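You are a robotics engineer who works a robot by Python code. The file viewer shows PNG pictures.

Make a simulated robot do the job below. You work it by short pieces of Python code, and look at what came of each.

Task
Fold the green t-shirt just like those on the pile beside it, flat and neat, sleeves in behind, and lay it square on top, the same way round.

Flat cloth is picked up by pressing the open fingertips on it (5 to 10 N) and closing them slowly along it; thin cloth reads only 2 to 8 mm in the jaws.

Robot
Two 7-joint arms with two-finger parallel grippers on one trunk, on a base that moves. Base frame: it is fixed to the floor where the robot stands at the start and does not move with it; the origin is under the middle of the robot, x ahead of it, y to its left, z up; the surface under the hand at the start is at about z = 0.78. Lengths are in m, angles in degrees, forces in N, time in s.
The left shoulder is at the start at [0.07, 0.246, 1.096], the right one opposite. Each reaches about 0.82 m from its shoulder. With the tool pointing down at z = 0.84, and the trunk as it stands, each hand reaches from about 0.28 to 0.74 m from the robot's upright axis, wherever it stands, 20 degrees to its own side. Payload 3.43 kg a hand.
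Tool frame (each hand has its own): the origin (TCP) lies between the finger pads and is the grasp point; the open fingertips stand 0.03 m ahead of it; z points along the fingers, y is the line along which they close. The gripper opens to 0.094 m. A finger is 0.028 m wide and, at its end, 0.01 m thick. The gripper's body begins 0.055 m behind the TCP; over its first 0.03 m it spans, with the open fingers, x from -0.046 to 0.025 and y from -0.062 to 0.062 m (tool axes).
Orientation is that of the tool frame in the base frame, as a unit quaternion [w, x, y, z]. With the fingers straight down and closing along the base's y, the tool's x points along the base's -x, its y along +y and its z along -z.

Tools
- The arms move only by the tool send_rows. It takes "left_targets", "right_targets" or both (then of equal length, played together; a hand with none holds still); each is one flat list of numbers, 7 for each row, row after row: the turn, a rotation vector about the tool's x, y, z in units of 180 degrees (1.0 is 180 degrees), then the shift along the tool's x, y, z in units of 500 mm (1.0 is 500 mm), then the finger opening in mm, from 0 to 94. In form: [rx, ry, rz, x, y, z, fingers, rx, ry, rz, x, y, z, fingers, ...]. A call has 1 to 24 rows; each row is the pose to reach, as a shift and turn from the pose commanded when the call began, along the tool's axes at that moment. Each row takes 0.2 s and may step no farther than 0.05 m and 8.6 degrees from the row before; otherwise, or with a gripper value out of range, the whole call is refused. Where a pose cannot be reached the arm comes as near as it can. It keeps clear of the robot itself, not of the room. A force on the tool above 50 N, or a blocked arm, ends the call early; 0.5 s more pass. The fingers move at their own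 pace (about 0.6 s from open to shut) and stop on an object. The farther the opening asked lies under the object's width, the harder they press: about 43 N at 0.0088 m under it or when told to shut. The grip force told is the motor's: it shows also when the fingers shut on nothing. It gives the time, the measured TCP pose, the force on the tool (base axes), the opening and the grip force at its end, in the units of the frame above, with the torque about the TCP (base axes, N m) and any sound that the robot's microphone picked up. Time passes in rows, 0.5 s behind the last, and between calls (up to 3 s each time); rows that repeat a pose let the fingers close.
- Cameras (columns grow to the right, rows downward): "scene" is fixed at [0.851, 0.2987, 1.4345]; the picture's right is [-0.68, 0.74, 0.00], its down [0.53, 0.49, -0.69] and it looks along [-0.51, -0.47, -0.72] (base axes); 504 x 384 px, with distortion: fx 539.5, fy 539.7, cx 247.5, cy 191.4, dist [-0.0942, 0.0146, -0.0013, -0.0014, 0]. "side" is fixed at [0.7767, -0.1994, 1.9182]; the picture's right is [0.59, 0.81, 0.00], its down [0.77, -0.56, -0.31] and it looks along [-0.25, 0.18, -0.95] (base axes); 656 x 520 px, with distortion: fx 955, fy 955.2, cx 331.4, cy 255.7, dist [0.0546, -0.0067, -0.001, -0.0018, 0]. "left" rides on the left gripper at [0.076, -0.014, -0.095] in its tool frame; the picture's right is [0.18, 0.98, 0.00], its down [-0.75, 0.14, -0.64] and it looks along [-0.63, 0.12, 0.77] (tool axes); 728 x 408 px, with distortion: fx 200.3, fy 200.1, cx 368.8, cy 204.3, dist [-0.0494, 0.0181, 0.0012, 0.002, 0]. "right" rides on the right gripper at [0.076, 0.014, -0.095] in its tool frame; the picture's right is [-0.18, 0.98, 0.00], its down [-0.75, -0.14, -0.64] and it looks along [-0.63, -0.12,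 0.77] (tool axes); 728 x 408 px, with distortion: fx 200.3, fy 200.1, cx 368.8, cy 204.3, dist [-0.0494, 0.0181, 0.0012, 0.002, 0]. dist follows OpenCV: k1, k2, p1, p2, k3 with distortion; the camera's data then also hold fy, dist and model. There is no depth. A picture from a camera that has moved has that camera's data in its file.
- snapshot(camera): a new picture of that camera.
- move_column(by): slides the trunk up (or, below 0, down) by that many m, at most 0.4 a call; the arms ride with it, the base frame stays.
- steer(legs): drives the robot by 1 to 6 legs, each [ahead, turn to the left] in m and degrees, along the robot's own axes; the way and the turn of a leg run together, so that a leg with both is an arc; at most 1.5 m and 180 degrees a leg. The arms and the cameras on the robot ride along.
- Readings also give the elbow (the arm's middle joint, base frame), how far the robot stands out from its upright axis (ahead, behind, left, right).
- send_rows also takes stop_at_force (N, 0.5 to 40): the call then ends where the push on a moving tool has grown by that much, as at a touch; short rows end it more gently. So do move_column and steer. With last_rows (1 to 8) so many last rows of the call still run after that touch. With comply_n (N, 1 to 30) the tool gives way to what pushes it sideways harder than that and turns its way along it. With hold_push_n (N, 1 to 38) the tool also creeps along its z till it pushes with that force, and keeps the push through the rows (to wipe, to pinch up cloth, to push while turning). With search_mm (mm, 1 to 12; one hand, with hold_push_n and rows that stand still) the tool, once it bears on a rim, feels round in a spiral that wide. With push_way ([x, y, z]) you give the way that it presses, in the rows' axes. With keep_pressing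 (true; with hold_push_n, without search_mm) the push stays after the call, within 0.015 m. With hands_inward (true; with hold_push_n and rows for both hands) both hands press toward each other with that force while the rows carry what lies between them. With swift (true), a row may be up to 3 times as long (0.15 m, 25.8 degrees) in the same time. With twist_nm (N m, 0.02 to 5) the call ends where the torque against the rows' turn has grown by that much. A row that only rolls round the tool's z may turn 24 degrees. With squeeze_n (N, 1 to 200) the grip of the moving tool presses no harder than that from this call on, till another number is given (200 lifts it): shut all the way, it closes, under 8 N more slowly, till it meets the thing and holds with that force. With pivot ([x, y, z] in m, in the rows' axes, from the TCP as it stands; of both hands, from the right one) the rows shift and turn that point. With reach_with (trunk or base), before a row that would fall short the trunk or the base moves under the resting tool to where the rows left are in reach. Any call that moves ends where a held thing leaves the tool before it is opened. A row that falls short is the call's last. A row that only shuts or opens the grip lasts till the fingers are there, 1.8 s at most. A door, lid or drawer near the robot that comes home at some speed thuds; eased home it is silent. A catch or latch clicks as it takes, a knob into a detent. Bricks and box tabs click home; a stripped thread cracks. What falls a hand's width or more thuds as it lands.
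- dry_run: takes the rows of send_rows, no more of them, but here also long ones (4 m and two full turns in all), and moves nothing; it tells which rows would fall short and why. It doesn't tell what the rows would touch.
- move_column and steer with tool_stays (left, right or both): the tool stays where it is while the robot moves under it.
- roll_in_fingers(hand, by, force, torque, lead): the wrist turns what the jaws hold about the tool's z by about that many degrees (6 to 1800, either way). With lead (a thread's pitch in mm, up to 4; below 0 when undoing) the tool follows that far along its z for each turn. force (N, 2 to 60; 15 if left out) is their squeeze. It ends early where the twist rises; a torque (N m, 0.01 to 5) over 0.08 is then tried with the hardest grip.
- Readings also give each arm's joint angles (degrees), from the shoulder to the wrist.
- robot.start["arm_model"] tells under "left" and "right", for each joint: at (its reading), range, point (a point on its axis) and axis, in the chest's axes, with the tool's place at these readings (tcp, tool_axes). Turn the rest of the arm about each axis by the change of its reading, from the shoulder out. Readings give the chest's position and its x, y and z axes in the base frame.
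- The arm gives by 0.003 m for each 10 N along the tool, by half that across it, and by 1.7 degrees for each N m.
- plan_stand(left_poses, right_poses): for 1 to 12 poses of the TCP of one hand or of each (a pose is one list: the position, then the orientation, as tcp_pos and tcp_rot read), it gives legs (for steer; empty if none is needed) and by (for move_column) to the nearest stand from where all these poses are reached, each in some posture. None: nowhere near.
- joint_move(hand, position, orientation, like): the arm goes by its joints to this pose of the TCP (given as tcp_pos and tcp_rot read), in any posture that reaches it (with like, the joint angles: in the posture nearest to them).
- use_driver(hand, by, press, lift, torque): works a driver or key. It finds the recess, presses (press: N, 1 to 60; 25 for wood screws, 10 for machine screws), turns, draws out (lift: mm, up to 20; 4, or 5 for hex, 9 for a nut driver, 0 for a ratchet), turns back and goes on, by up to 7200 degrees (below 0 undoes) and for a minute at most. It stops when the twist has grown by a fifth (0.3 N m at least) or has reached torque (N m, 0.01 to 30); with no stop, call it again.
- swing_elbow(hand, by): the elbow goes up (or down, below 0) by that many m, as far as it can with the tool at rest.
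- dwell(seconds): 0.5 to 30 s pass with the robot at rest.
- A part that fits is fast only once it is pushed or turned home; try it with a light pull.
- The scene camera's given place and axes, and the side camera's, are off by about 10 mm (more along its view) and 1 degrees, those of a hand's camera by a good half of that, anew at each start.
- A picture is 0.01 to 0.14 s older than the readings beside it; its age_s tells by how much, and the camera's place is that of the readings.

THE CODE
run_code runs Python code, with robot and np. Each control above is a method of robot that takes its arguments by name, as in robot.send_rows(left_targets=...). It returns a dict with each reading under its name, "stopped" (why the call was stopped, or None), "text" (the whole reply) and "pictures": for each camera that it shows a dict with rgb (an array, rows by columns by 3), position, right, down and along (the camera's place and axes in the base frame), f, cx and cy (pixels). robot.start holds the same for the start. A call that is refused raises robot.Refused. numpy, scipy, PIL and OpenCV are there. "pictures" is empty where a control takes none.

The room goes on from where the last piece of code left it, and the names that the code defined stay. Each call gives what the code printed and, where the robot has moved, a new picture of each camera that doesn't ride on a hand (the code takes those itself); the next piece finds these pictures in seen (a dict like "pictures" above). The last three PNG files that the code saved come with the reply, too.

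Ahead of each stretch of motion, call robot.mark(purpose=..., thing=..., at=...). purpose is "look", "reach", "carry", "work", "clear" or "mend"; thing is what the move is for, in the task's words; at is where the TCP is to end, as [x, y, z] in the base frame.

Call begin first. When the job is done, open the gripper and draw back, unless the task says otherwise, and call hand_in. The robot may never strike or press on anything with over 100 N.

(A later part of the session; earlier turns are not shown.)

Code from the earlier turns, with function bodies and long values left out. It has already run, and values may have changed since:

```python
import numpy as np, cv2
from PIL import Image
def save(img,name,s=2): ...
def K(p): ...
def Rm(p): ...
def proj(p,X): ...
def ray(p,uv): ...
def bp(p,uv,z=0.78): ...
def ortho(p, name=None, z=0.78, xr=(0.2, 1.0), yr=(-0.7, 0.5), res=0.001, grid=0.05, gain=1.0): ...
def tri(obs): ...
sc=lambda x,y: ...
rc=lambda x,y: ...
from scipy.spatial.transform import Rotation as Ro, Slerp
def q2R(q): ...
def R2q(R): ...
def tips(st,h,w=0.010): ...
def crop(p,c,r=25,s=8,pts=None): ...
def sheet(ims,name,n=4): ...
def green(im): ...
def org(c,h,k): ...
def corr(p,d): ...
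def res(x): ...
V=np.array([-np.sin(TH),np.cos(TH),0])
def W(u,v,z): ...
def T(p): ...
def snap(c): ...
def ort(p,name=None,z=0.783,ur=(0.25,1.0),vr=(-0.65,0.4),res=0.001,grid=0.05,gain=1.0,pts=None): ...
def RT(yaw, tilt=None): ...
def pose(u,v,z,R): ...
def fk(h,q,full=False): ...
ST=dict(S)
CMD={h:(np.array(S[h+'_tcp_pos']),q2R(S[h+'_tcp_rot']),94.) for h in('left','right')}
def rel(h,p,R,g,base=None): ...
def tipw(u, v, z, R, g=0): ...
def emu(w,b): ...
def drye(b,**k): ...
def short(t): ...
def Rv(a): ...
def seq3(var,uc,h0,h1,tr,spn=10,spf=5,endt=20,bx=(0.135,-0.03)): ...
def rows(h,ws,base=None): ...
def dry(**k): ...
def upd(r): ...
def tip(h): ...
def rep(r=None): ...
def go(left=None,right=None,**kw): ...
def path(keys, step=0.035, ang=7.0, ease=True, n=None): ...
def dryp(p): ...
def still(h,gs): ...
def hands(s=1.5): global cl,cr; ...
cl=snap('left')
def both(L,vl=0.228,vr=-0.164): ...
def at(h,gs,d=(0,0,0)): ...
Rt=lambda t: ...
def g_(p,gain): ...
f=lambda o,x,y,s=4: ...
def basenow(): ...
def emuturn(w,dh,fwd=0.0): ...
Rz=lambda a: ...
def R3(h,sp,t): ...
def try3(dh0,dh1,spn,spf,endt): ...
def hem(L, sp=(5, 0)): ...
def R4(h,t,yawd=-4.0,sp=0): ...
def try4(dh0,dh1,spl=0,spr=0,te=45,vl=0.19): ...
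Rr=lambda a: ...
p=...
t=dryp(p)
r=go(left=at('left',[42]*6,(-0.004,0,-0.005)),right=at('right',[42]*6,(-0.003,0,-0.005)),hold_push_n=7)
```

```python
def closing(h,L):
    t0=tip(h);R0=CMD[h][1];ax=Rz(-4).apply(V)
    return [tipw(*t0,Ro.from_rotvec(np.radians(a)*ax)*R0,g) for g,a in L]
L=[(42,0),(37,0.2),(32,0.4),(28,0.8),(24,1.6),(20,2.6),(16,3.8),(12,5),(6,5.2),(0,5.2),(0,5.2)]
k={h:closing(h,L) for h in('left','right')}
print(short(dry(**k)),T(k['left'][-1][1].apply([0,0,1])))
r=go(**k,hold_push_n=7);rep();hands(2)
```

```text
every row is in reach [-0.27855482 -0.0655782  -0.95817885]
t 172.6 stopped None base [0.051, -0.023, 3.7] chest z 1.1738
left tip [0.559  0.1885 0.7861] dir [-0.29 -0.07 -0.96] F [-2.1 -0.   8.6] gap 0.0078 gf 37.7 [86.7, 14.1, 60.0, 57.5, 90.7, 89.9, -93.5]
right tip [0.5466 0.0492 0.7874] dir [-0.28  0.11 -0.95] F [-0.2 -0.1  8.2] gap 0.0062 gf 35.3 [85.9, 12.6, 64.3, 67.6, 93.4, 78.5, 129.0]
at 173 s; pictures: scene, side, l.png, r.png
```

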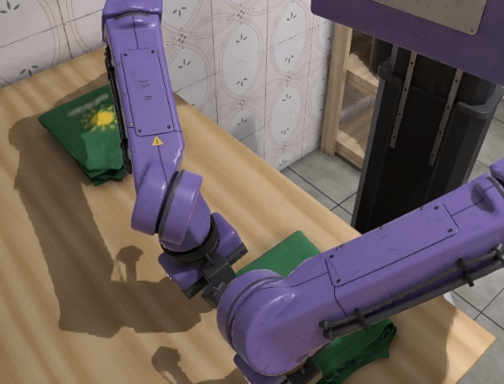

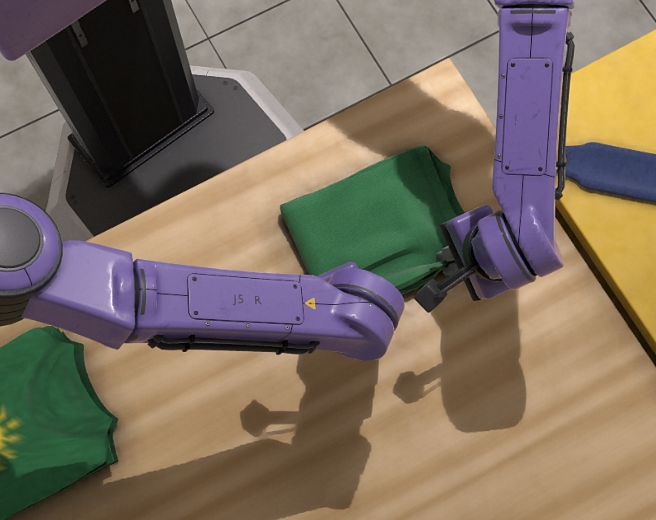

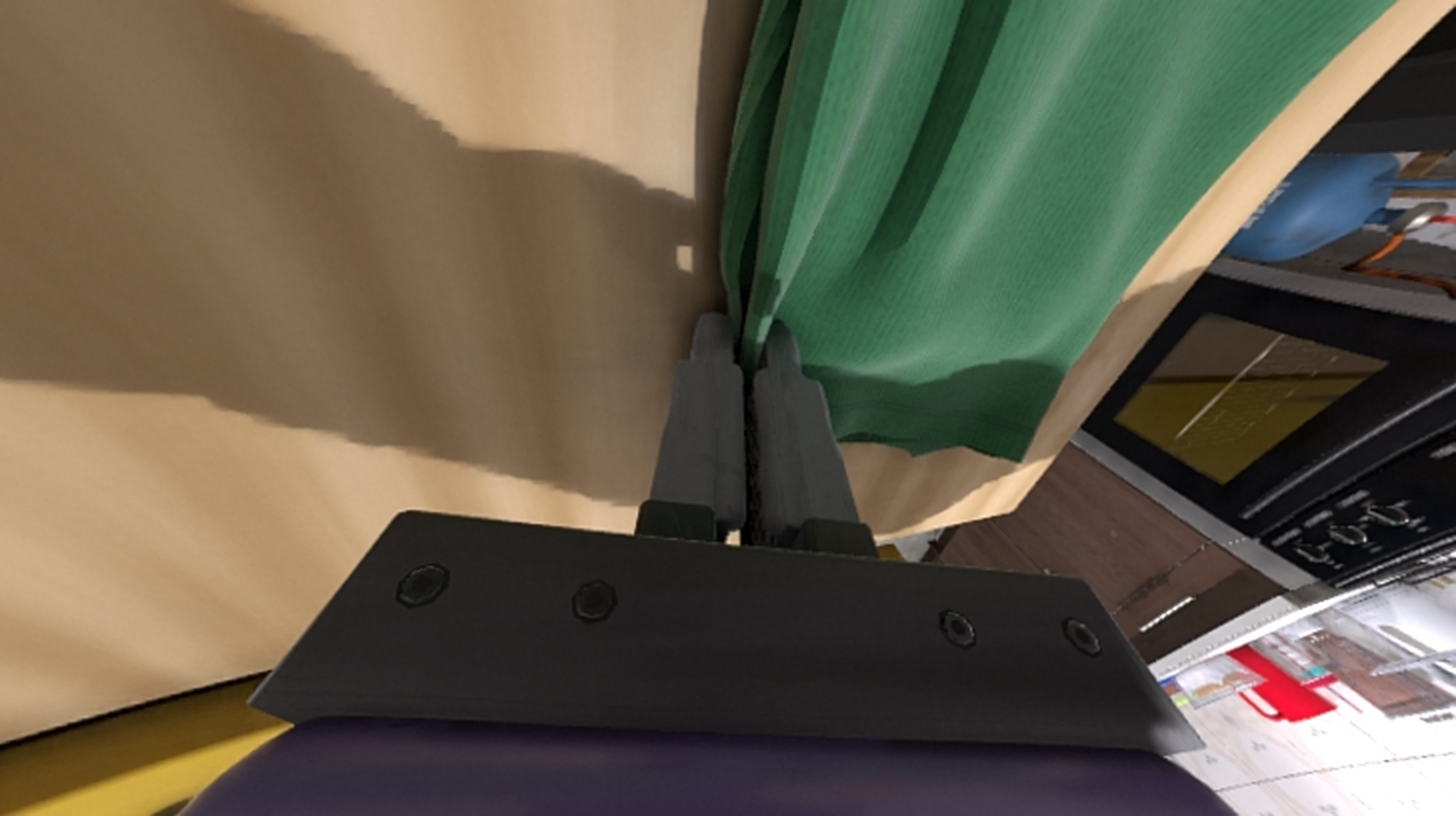

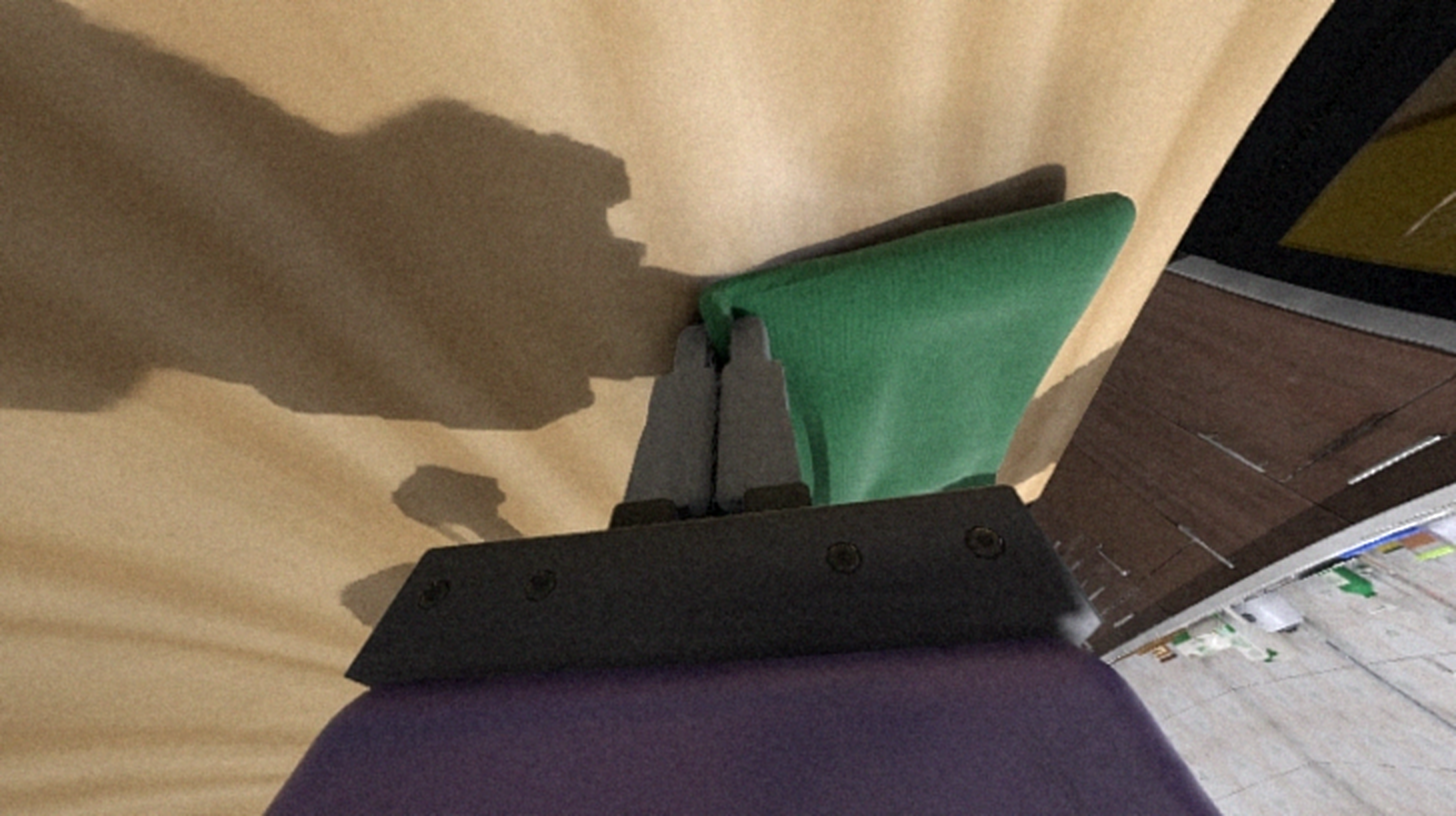

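```python
tl,tr_=tip('left'),tip('right')
def pk(L,yawd=-4.0):
    return {h:[((t0[0]+du,t0[1]+dv,z),R4(h,t,yawd,5),0) for du,dv,z,t in L] for h,t0 in(('left',tl),('right',tr_))}
p=path(pk([(0,0,0.797,-16),(-0.012,0,0.865,-12)]),step=0.014)
t=dryp(p);print(len(p['left']),short(t))
if t.startswith('every'):
    robot.mark(purpose='carry',thing='green t-shirt',at=list(map(float,W(0.41,-0.305,0.86))))
    go(**p);rep();hands(2)
```

```text
8 every row is in reach
t 174.8 stopped None base [0.051, -0.023, 3.7] chest z 1.1737
left tip [0.5483 0.1893 0.862 ] dir [-0.22 -0.07 -0.97] F [-0.1 -0.2 -0.3] gap 0.0075 gf 37.2 [97.8, 23.3, 61.6, 76.0, 88.8, 89.7, -85.6]
right tip [0.5359 0.0482 0.8612] dir [-0.2   0.1  -0.97] F [-0.2  0.1 -0.4] gap 0.0057 gf 32.6 [96.3, 18.3, 65.6, 82.8, 90.8, 79.6, 138.3]
at 175 s; pictures: scene, side, l.png, r.png
```

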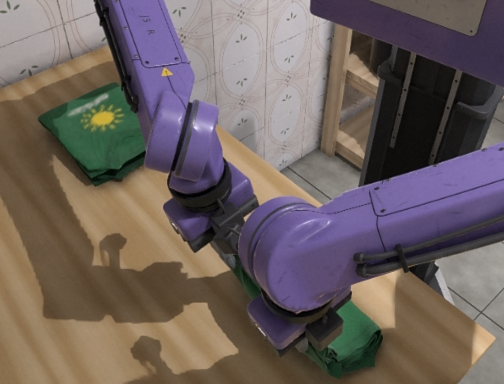

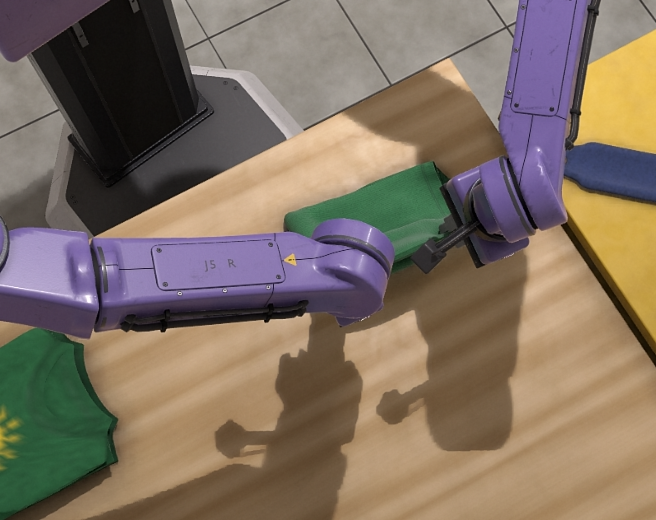

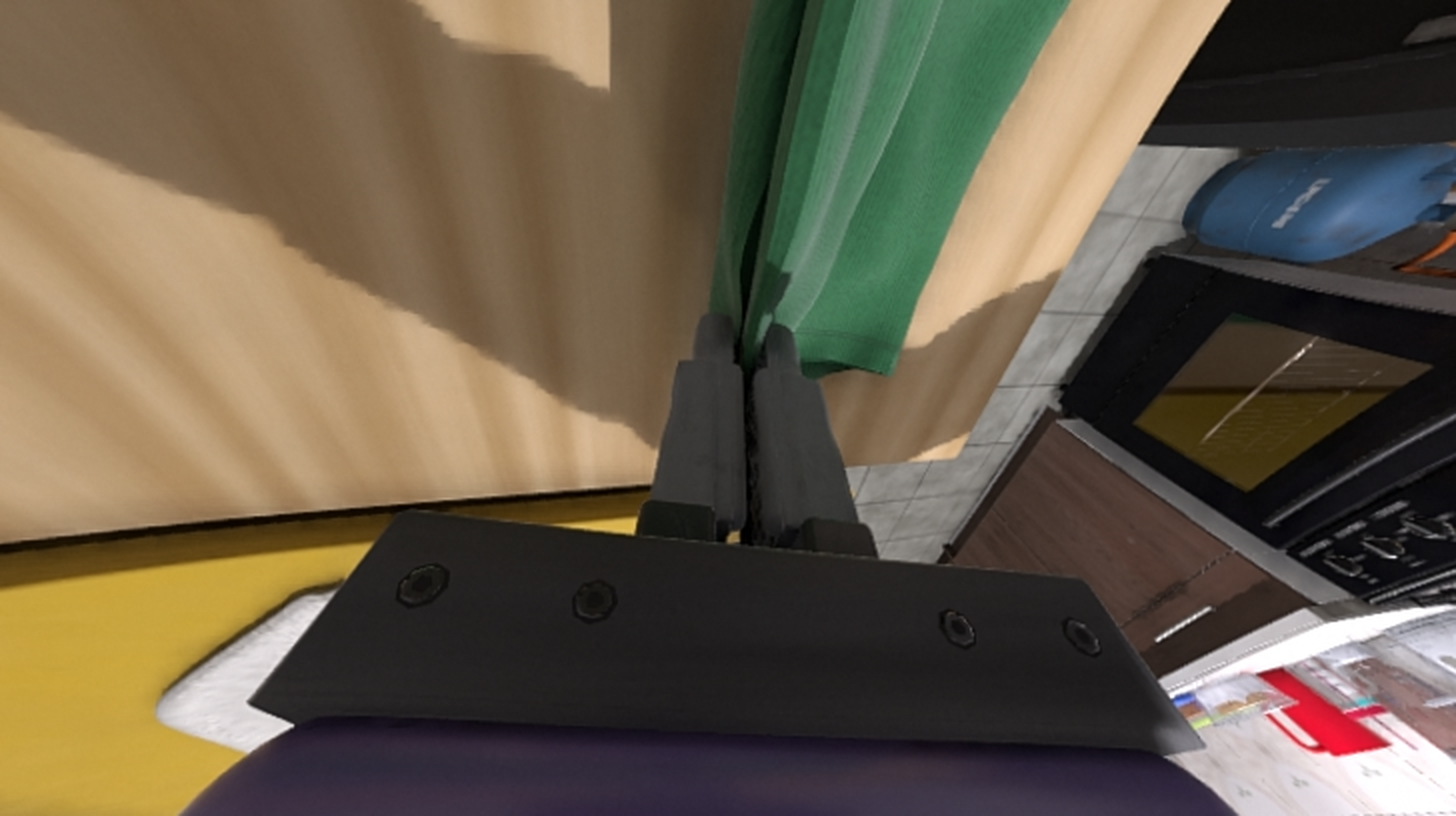

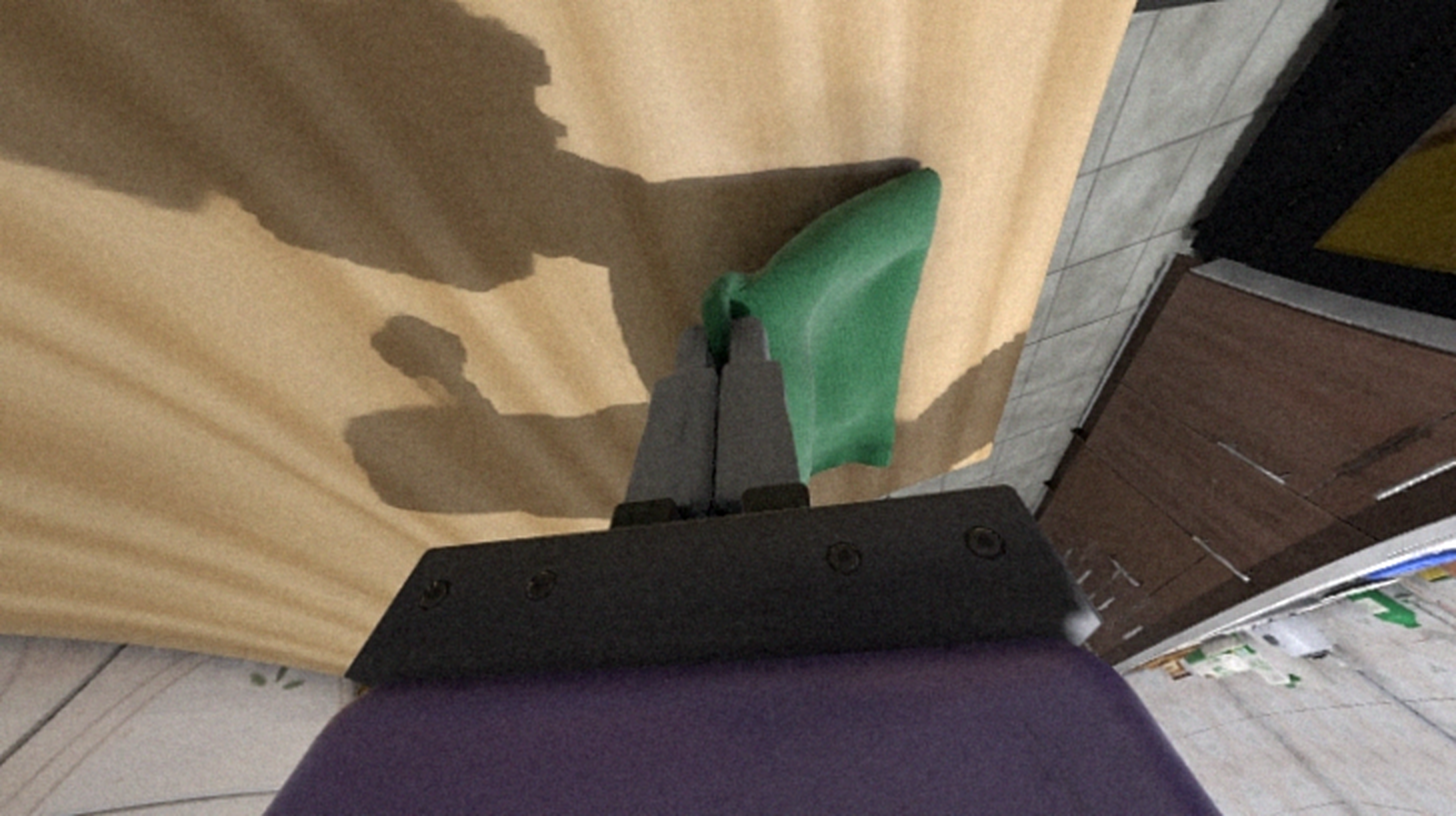

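```python
p=path(pk([(-0.012,0,0.94,-4),(0.0,0,1.02,4)]),step=0.018)
t=dryp(p);print(len(p['left']),short(t))
if t.startswith('every'):
    go(**p);rep();hands(2)
```

```text
11 every row is in reach
t 177.8 stopped None base [0.051, -0.023, 3.7] chest z 1.1737
left tip [0.5585 0.188  1.0197] dir [ 0.06 -0.09 -0.99] F [-0.3 -0.3 -0.3] gap 0.0073 gf 36.6 [115.9, 34.3, 67.4, 93.4, 85.7, 90.1, -77.9]
right tip [0.5452 0.0501 1.0199] dir [ 0.08  0.08 -0.99] F [-0.2  0.5  0.1] gap 0.0057 gf 32.6 [117.1, 21.8, 69.5, 95.8, 85.5, 86.9, 146.4]
at 178 s; pictures: scene, side, l.png, r.png
```

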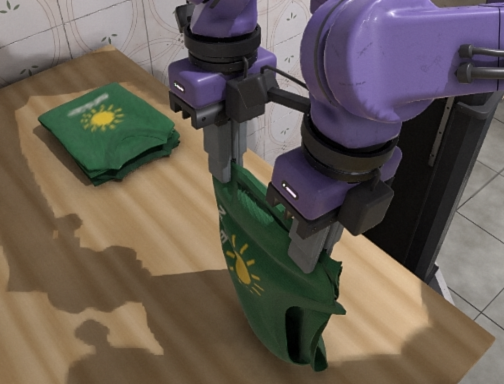

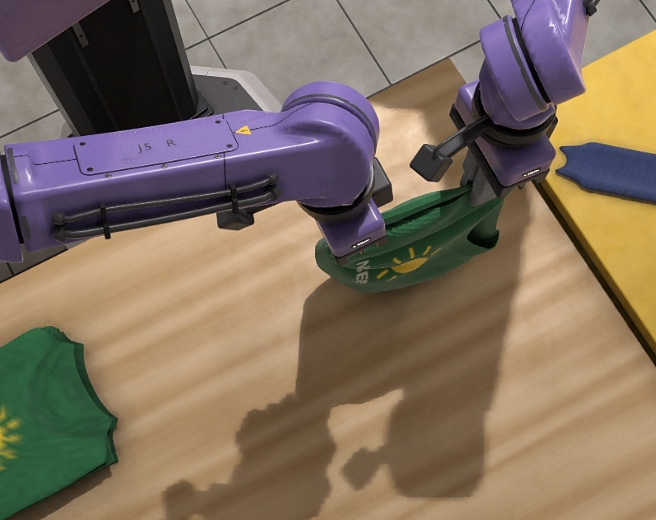

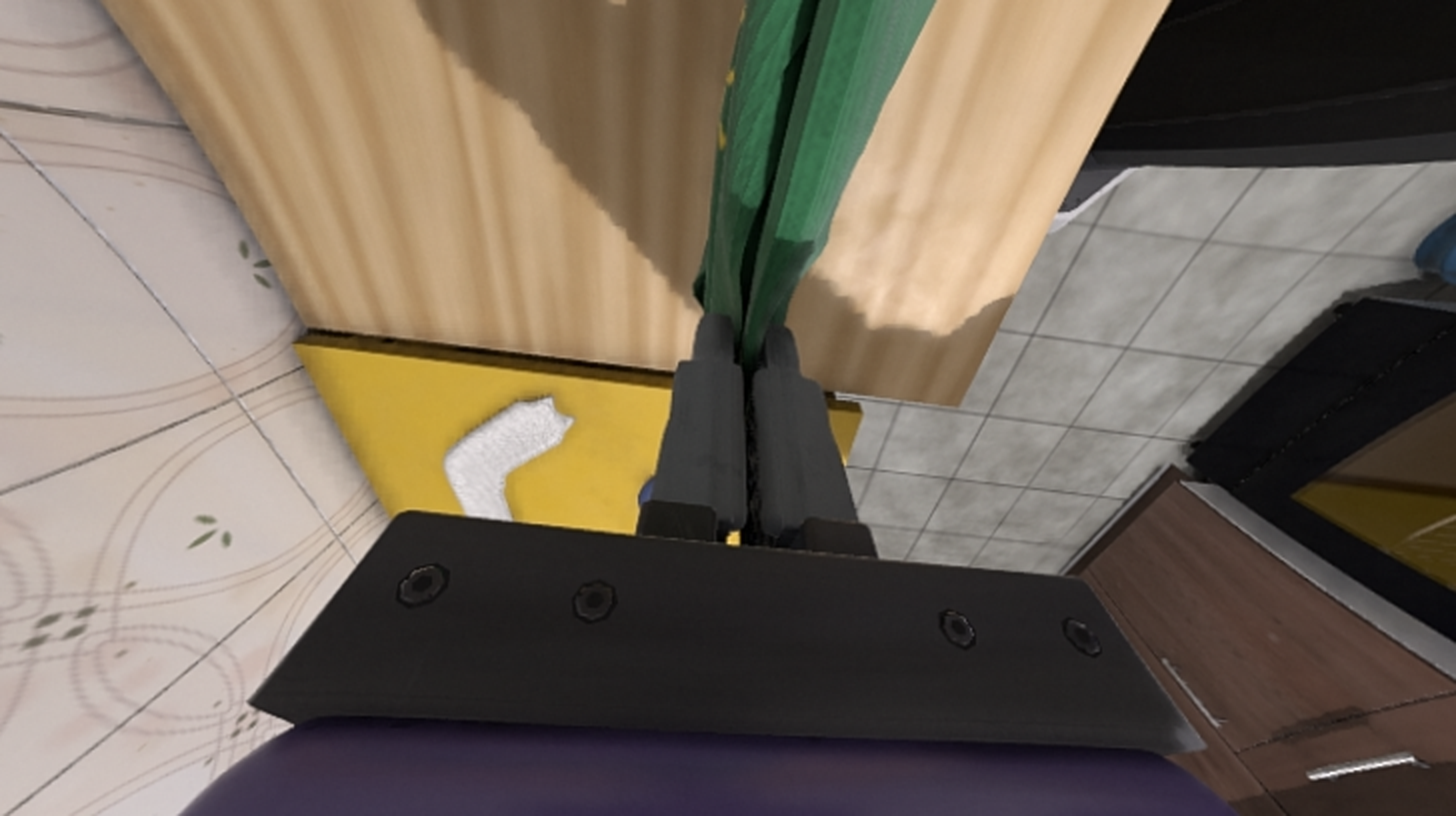

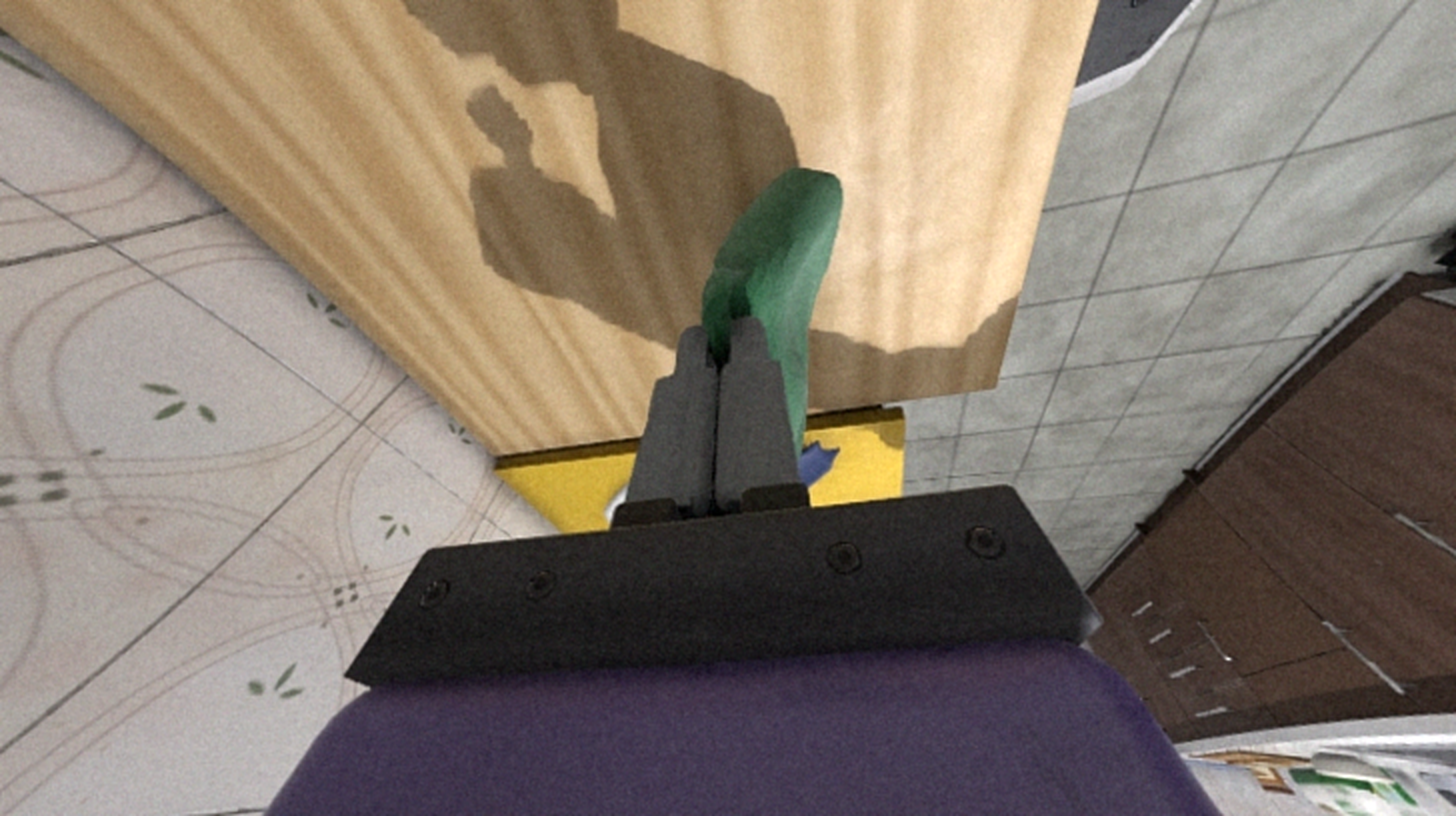

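```python
cs=snap('side');sc_=snap('scene');cr=snap('right')
sheet([crop(g_(cs,1.6),(410,240),r=110,s=3),crop(g_(sc_,1.7),(280,270),r=110,s=3)],'o1.png',2)
X,e=tri([(cs,(319,246)),(cr,(412,86))]);print(T(X),e)
X,e=tri([(cs,(407,262)),(sc_,(242,268))]);print('sun',T(X),e)
X,e=tri([(cs,(492,246)),(sc_,(318,369))]);print(T(X),e)
print(T(np.array(ST['right_elbow'])))
```

```text
[0.49471019 0.04188041 0.87826033] [array([-0.9,  1.7]), array([1.2, 1.6])]
sun [0.57119816 0.10834471 0.93249029] [array([0.2, 1.1]), array([ 1. , -0.5])]
[0.57446004 0.2248413  0.85772908] [array([-1.3, -8.7]), array([-8.1,  4.1])]
[ 0.42645295 -0.28386596  1.292     ]
at 178 s; pictures: o1.png
```

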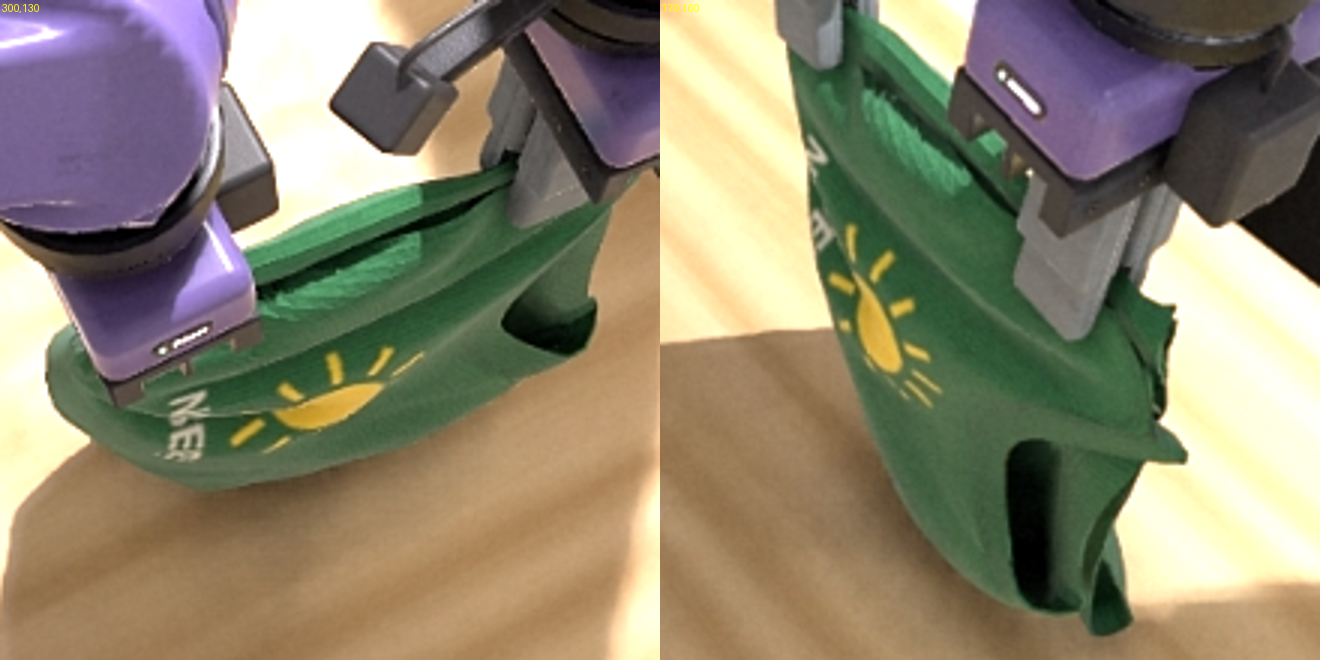

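```python
d0=tip('left')-tip('right');SP=np.linalg.norm(d0[:2]);print(SP,np.degrees(np.arctan2(-d0[0],d0[1])))
SP=0.141
def pair(L):
    # (u,v,z of the middle between the tips, yaw of the line, tilt)
    o={'left':[],'right':[]}
    for u,v,z,y,t in L:
        e=np.array([-np.sin(np.radians(y)),np.cos(np.radians(y)),0])
        for h,s in(('left',1),('right',-1)): o[h].append((np.array([u,v,z])+s*e*SP/2,R4(h,t,y+1.0,5),0))
    return o
p=path(pair([(0.57,0.10,1.04,12,14)]),step=0.014,ang=4)
fin=pair([(0.63,-0.376,1.03,1.4,35),(0.62,-0.376,0.97,1.4,38),(0.52,-0.376,0.92,1.4,45),(0.43,-0.376,0.84,1.4,50),(0.40,-0.376,0.88,1.4,40)])
for dh in (-42,-47,-52):
    print(dh,short(dry(**{h:[p[h][-1]]+[emuturn(tipw(*a,R,g),dh) for a,R,g in fin[h]] for h in p})))
```

```text
0.13849518128460755 -5.493993900294223
-42 every row is in reach
-47 every row is in reach
-52 every row is in reach
at 178 s; pictures: scene, side
```

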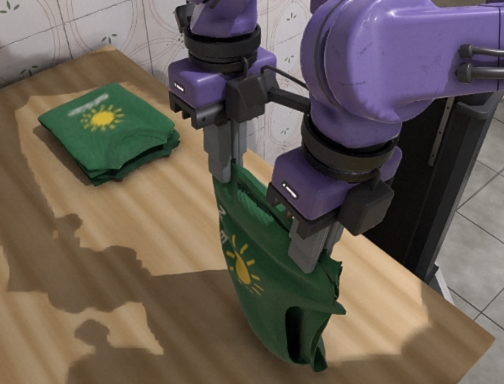

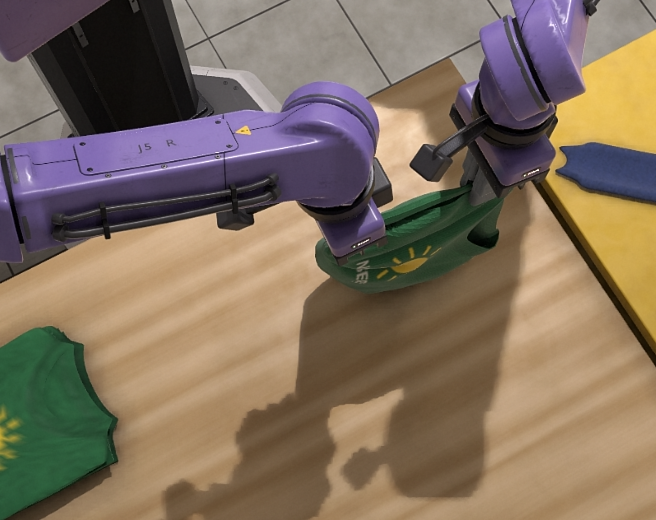

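```python
robot.mark(purpose='carry',thing='green t-shirt',at=list(map(float,W(0.41,-0.305,0.86))))
go(**p)
r=robot.steer(legs=[[0.0,-45.0]]);upd(r);rep();print(T(np.array(ST['right_elbow'])))
p=path(pair([(0.585,-0.355,1.04,-12,26),(0.625,-0.376,1.02,1.4,35)]),step=0.018,ang=4)
t=dryp(p);print(len(p['left']),short(t))
if t.startswith('every') and not r['stopped']:
    go(**p);rep();hands(2);print(T(np.array(ST['right_elbow'])))
```

```text
t 183.1 stopped None base [0.0506, -0.023, -42.4] chest z 1.1737
left tip [ 0.5362 -0.2491  1.04  ] dir [ 0.15 -0.21 -0.97] F [-0.2 -0.9 -0.1] gap 0.0073 gf 35.6 [119.8, 35.7, 68.5, 103.7, 77.0, 84.8, -48.0]
right tip [ 0.4575 -0.3673  1.0399] dir [ 0.25 -0.06 -0.97] F [0.1 0.5 0.3] gap 0.0055 gf 31.5 [119.6, 27.0, 68.3, 98.1, 81.1, 81.7, 129.5]
[ 0.09639893 -0.48513529  1.298     ]
14 every row is in reach
t 186.6 stopped None base [0.0506, -0.023, -42.4] chest z 1.1737
left tip [ 0.6235 -0.3053  1.0204] dir [ 0.58 -0.06 -0.81] F [ 0.4  0.  -0.1] gap 0.007 gf 35.8 [117.2, 15.6, 59.5, 86.1, 56.1, 88.1, -9.3]
right tip [ 0.627  -0.4462  1.0198] dir [ 0.57  0.11 -0.82] F [-0.5  1.4  1.7] gap 0.0055 gf 30.9 [98.4, 15.5, 78.7, 56.2, 90.6, 60.9, 71.7]
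[ 0.16642758 -0.46394597  1.21      ]
at 187 s; pictures: scene, side, l.png, r.png
```

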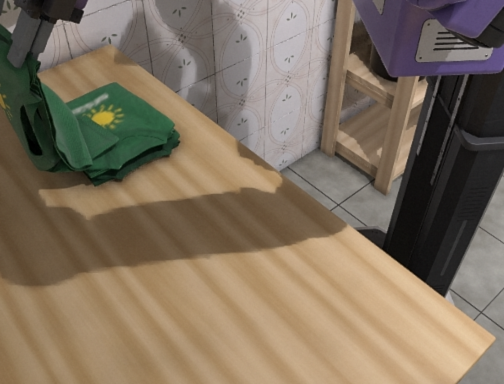

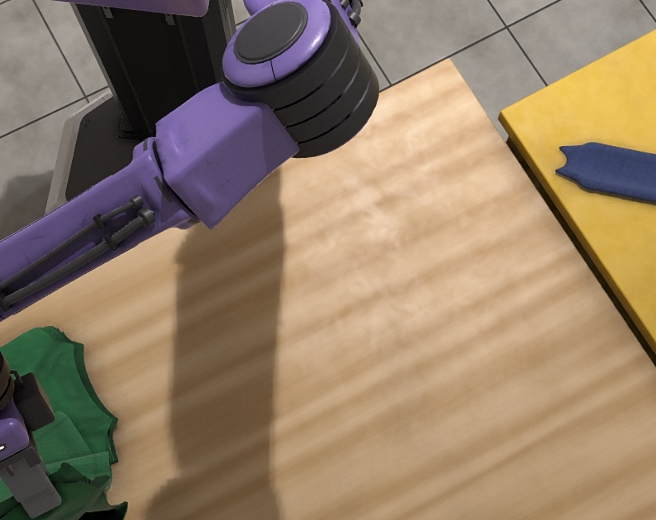

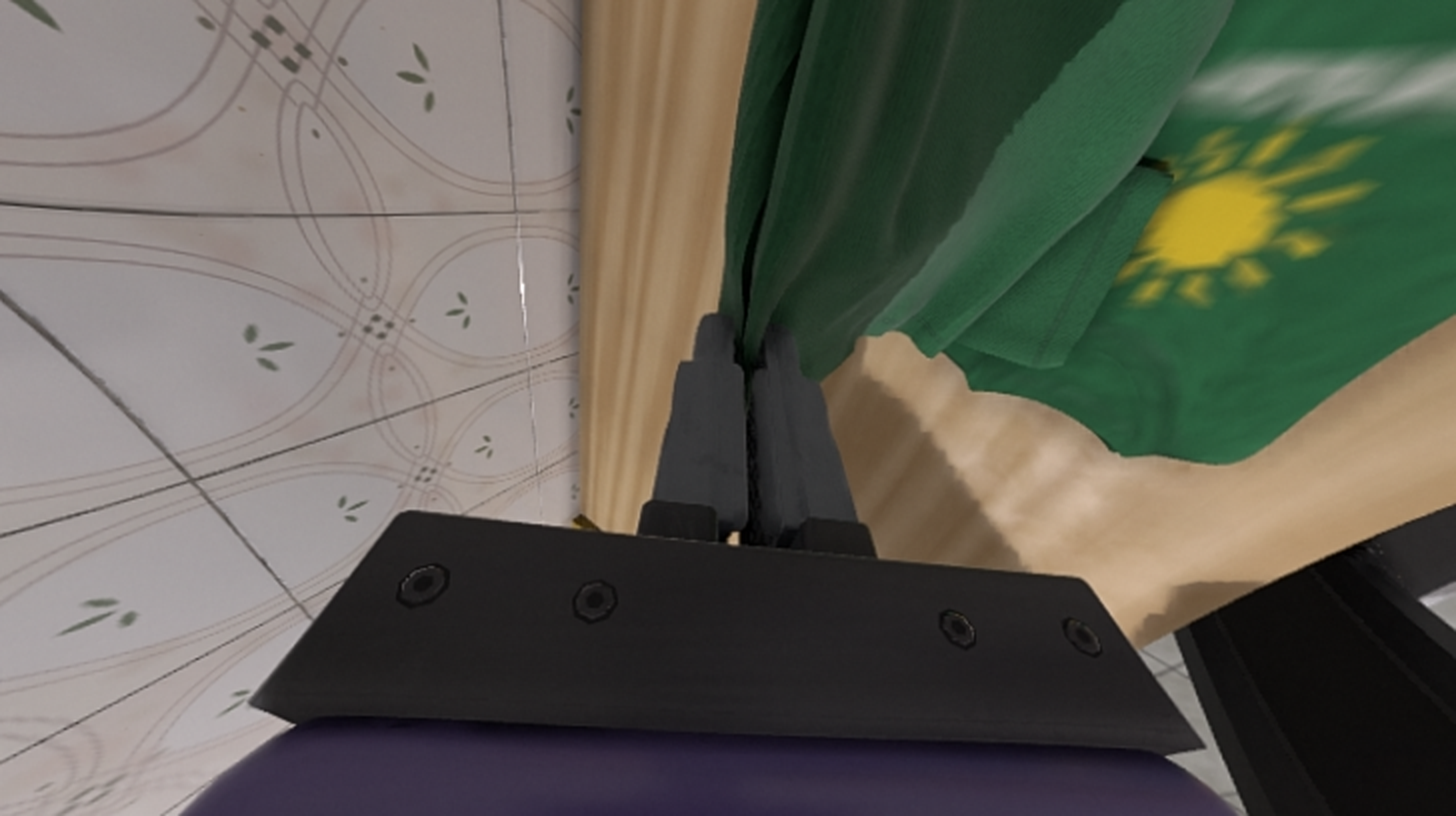

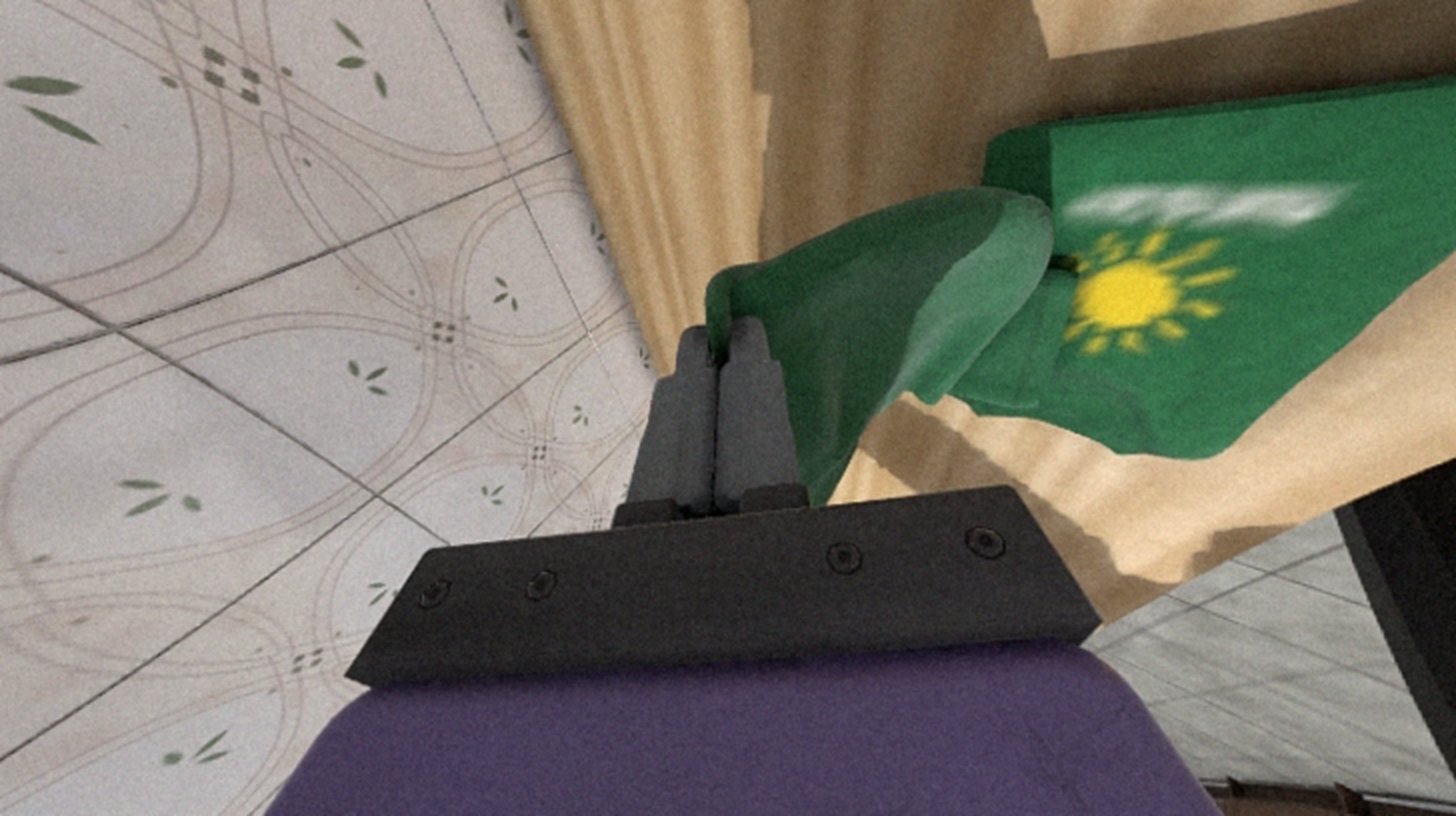

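```python
cs=snap('side');sc_=snap('scene')
sheet([crop(g_(sc_,1.9),(80,125),r=80,s=5),crop(g_(cs,1.7),(80,440),r=80,s=5)],'o1.png',2)
ort(cl,'a.png',z=0.82,ur=(0.36,0.68),vr=(-0.5,-0.2),res=0.0005,gain=1.6);a=Image.open('a.png').copy()
ort(cr,'a.png',z=0.82,ur=(0.36,0.68),vr=(-0.5,-0.2),res=0.0005,gain=1.6);b_=Image.open('a.png').copy()
sheet([a,b_],'o2.png',2)
for n,a,b_ in[('slv corner A',(1062,367),(1040,406)),('slv corner B',(1175,175),(1078,262)),('hem corner',(935,357),(937,404))]:
    X,e=tri([(cl,np.array(a)/2-.25),(cr,np.array(b_)/2-.25)]);print(n,T(X).round(3),e)
```

```text
slv corner A [ 0.504 -0.294  0.828] [array([0.4, 0.2]), array([-0.3, -0.2])]
slv corner B [ 0.519 -0.397  0.813] [array([-2.4, -0.8]), array([2. , 0.5])]
hem corner [ 0.572 -0.267  0.831] [array([0.1, 0.1]), array([-0.1, -0.1])]
at 187 s; pictures: o1.png, a.png, o2.png
```

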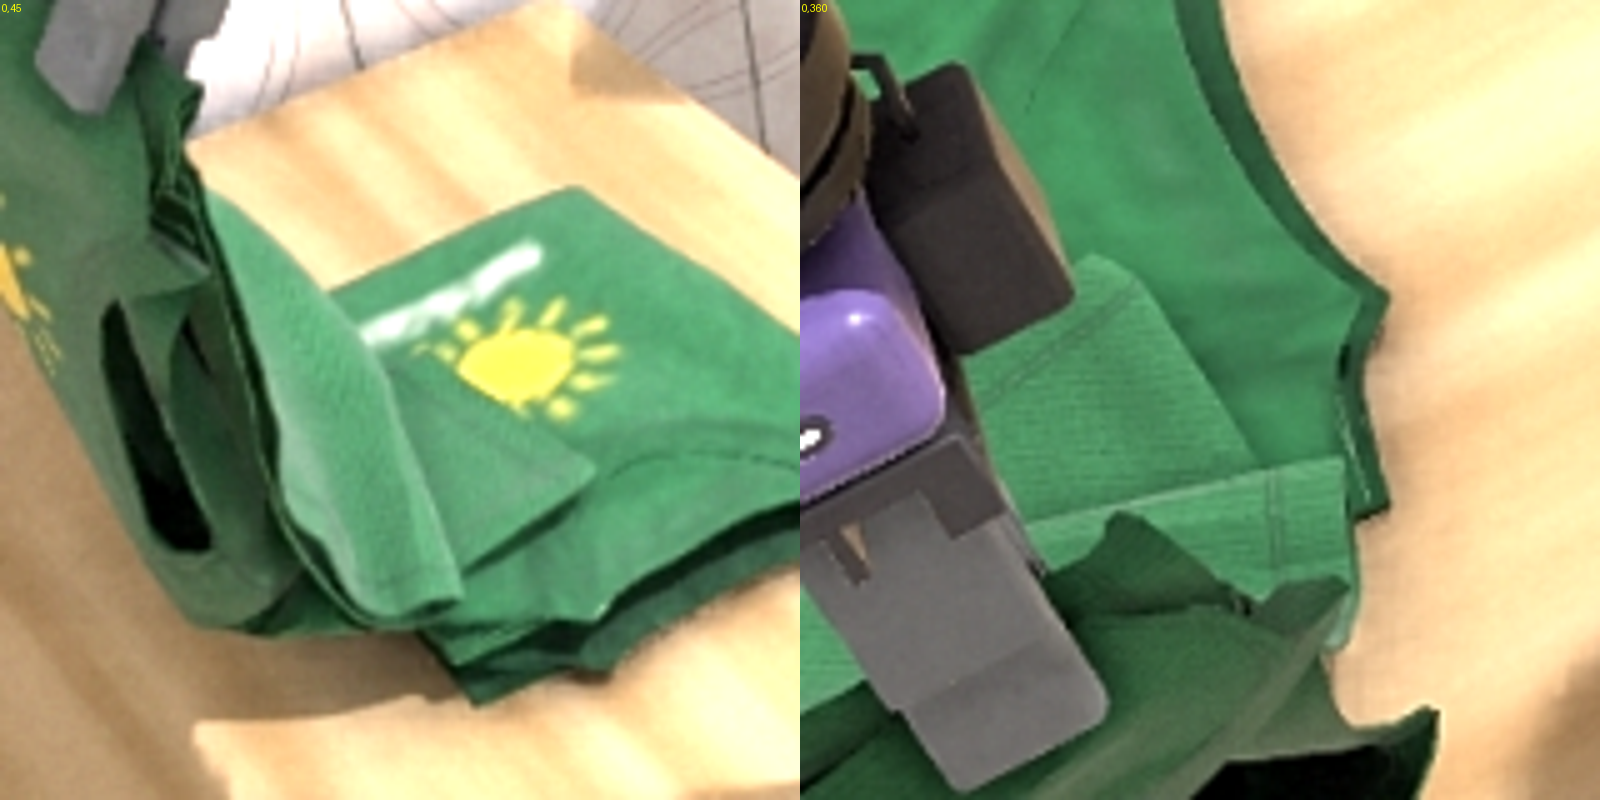

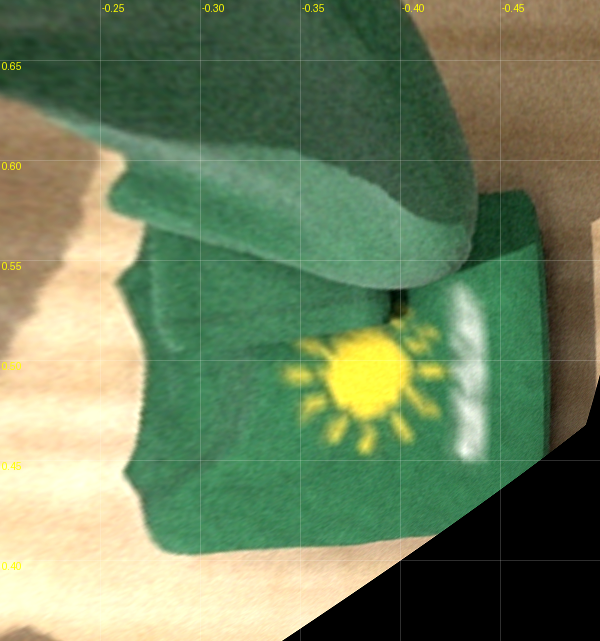

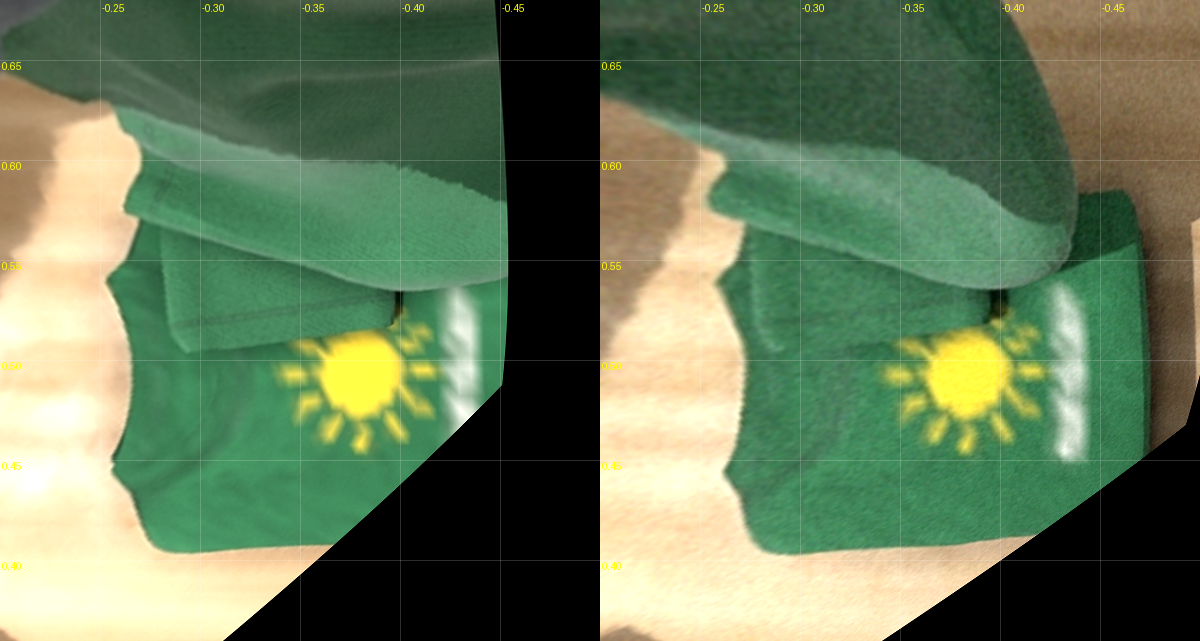

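```python
p=path(pair([(0.585,-0.376,1.085,1.4,28),(0.52,-0.376,1.15,1.4,18),(0.455,-0.376,1.172,1.4,10)]),step=0.018,ang=4)
t=dryp(p);print(len(p['left']),short(t))
if t.startswith('every'):
    robot.mark(purpose='mend',thing='green t-shirt',at=list(map(float,p['left'][-1][0])))
    go(**p);rep();hands(2);print(T(np.array(ST['right_elbow'])))
```

```text
16 every row is in reach
t 190.7 stopped None base [0.0506, -0.023, -42.4] chest z 1.1737
left tip [ 0.4535 -0.3065  1.1721] dir [ 0.17 -0.08 -0.98] F [ 0.4  0.  -0.2] gap 0.007 gf 35.1 [129.8, 13.5, 76.9, 82.7, 82.1, 110.3, -22.7]
right tip [ 0.456  -0.4464  1.1725] dir [ 0.17  0.09 -0.98] F [0.1 0.3 0.5] gap 0.0052 gf 31.2 [125.9, 25.9, 70.2, 70.6, 91.5, 106.5, 59.1]
[ 0.08894451 -0.47291106  1.326     ]
at 191 s; pictures: scene, side, l.png, r.png
```

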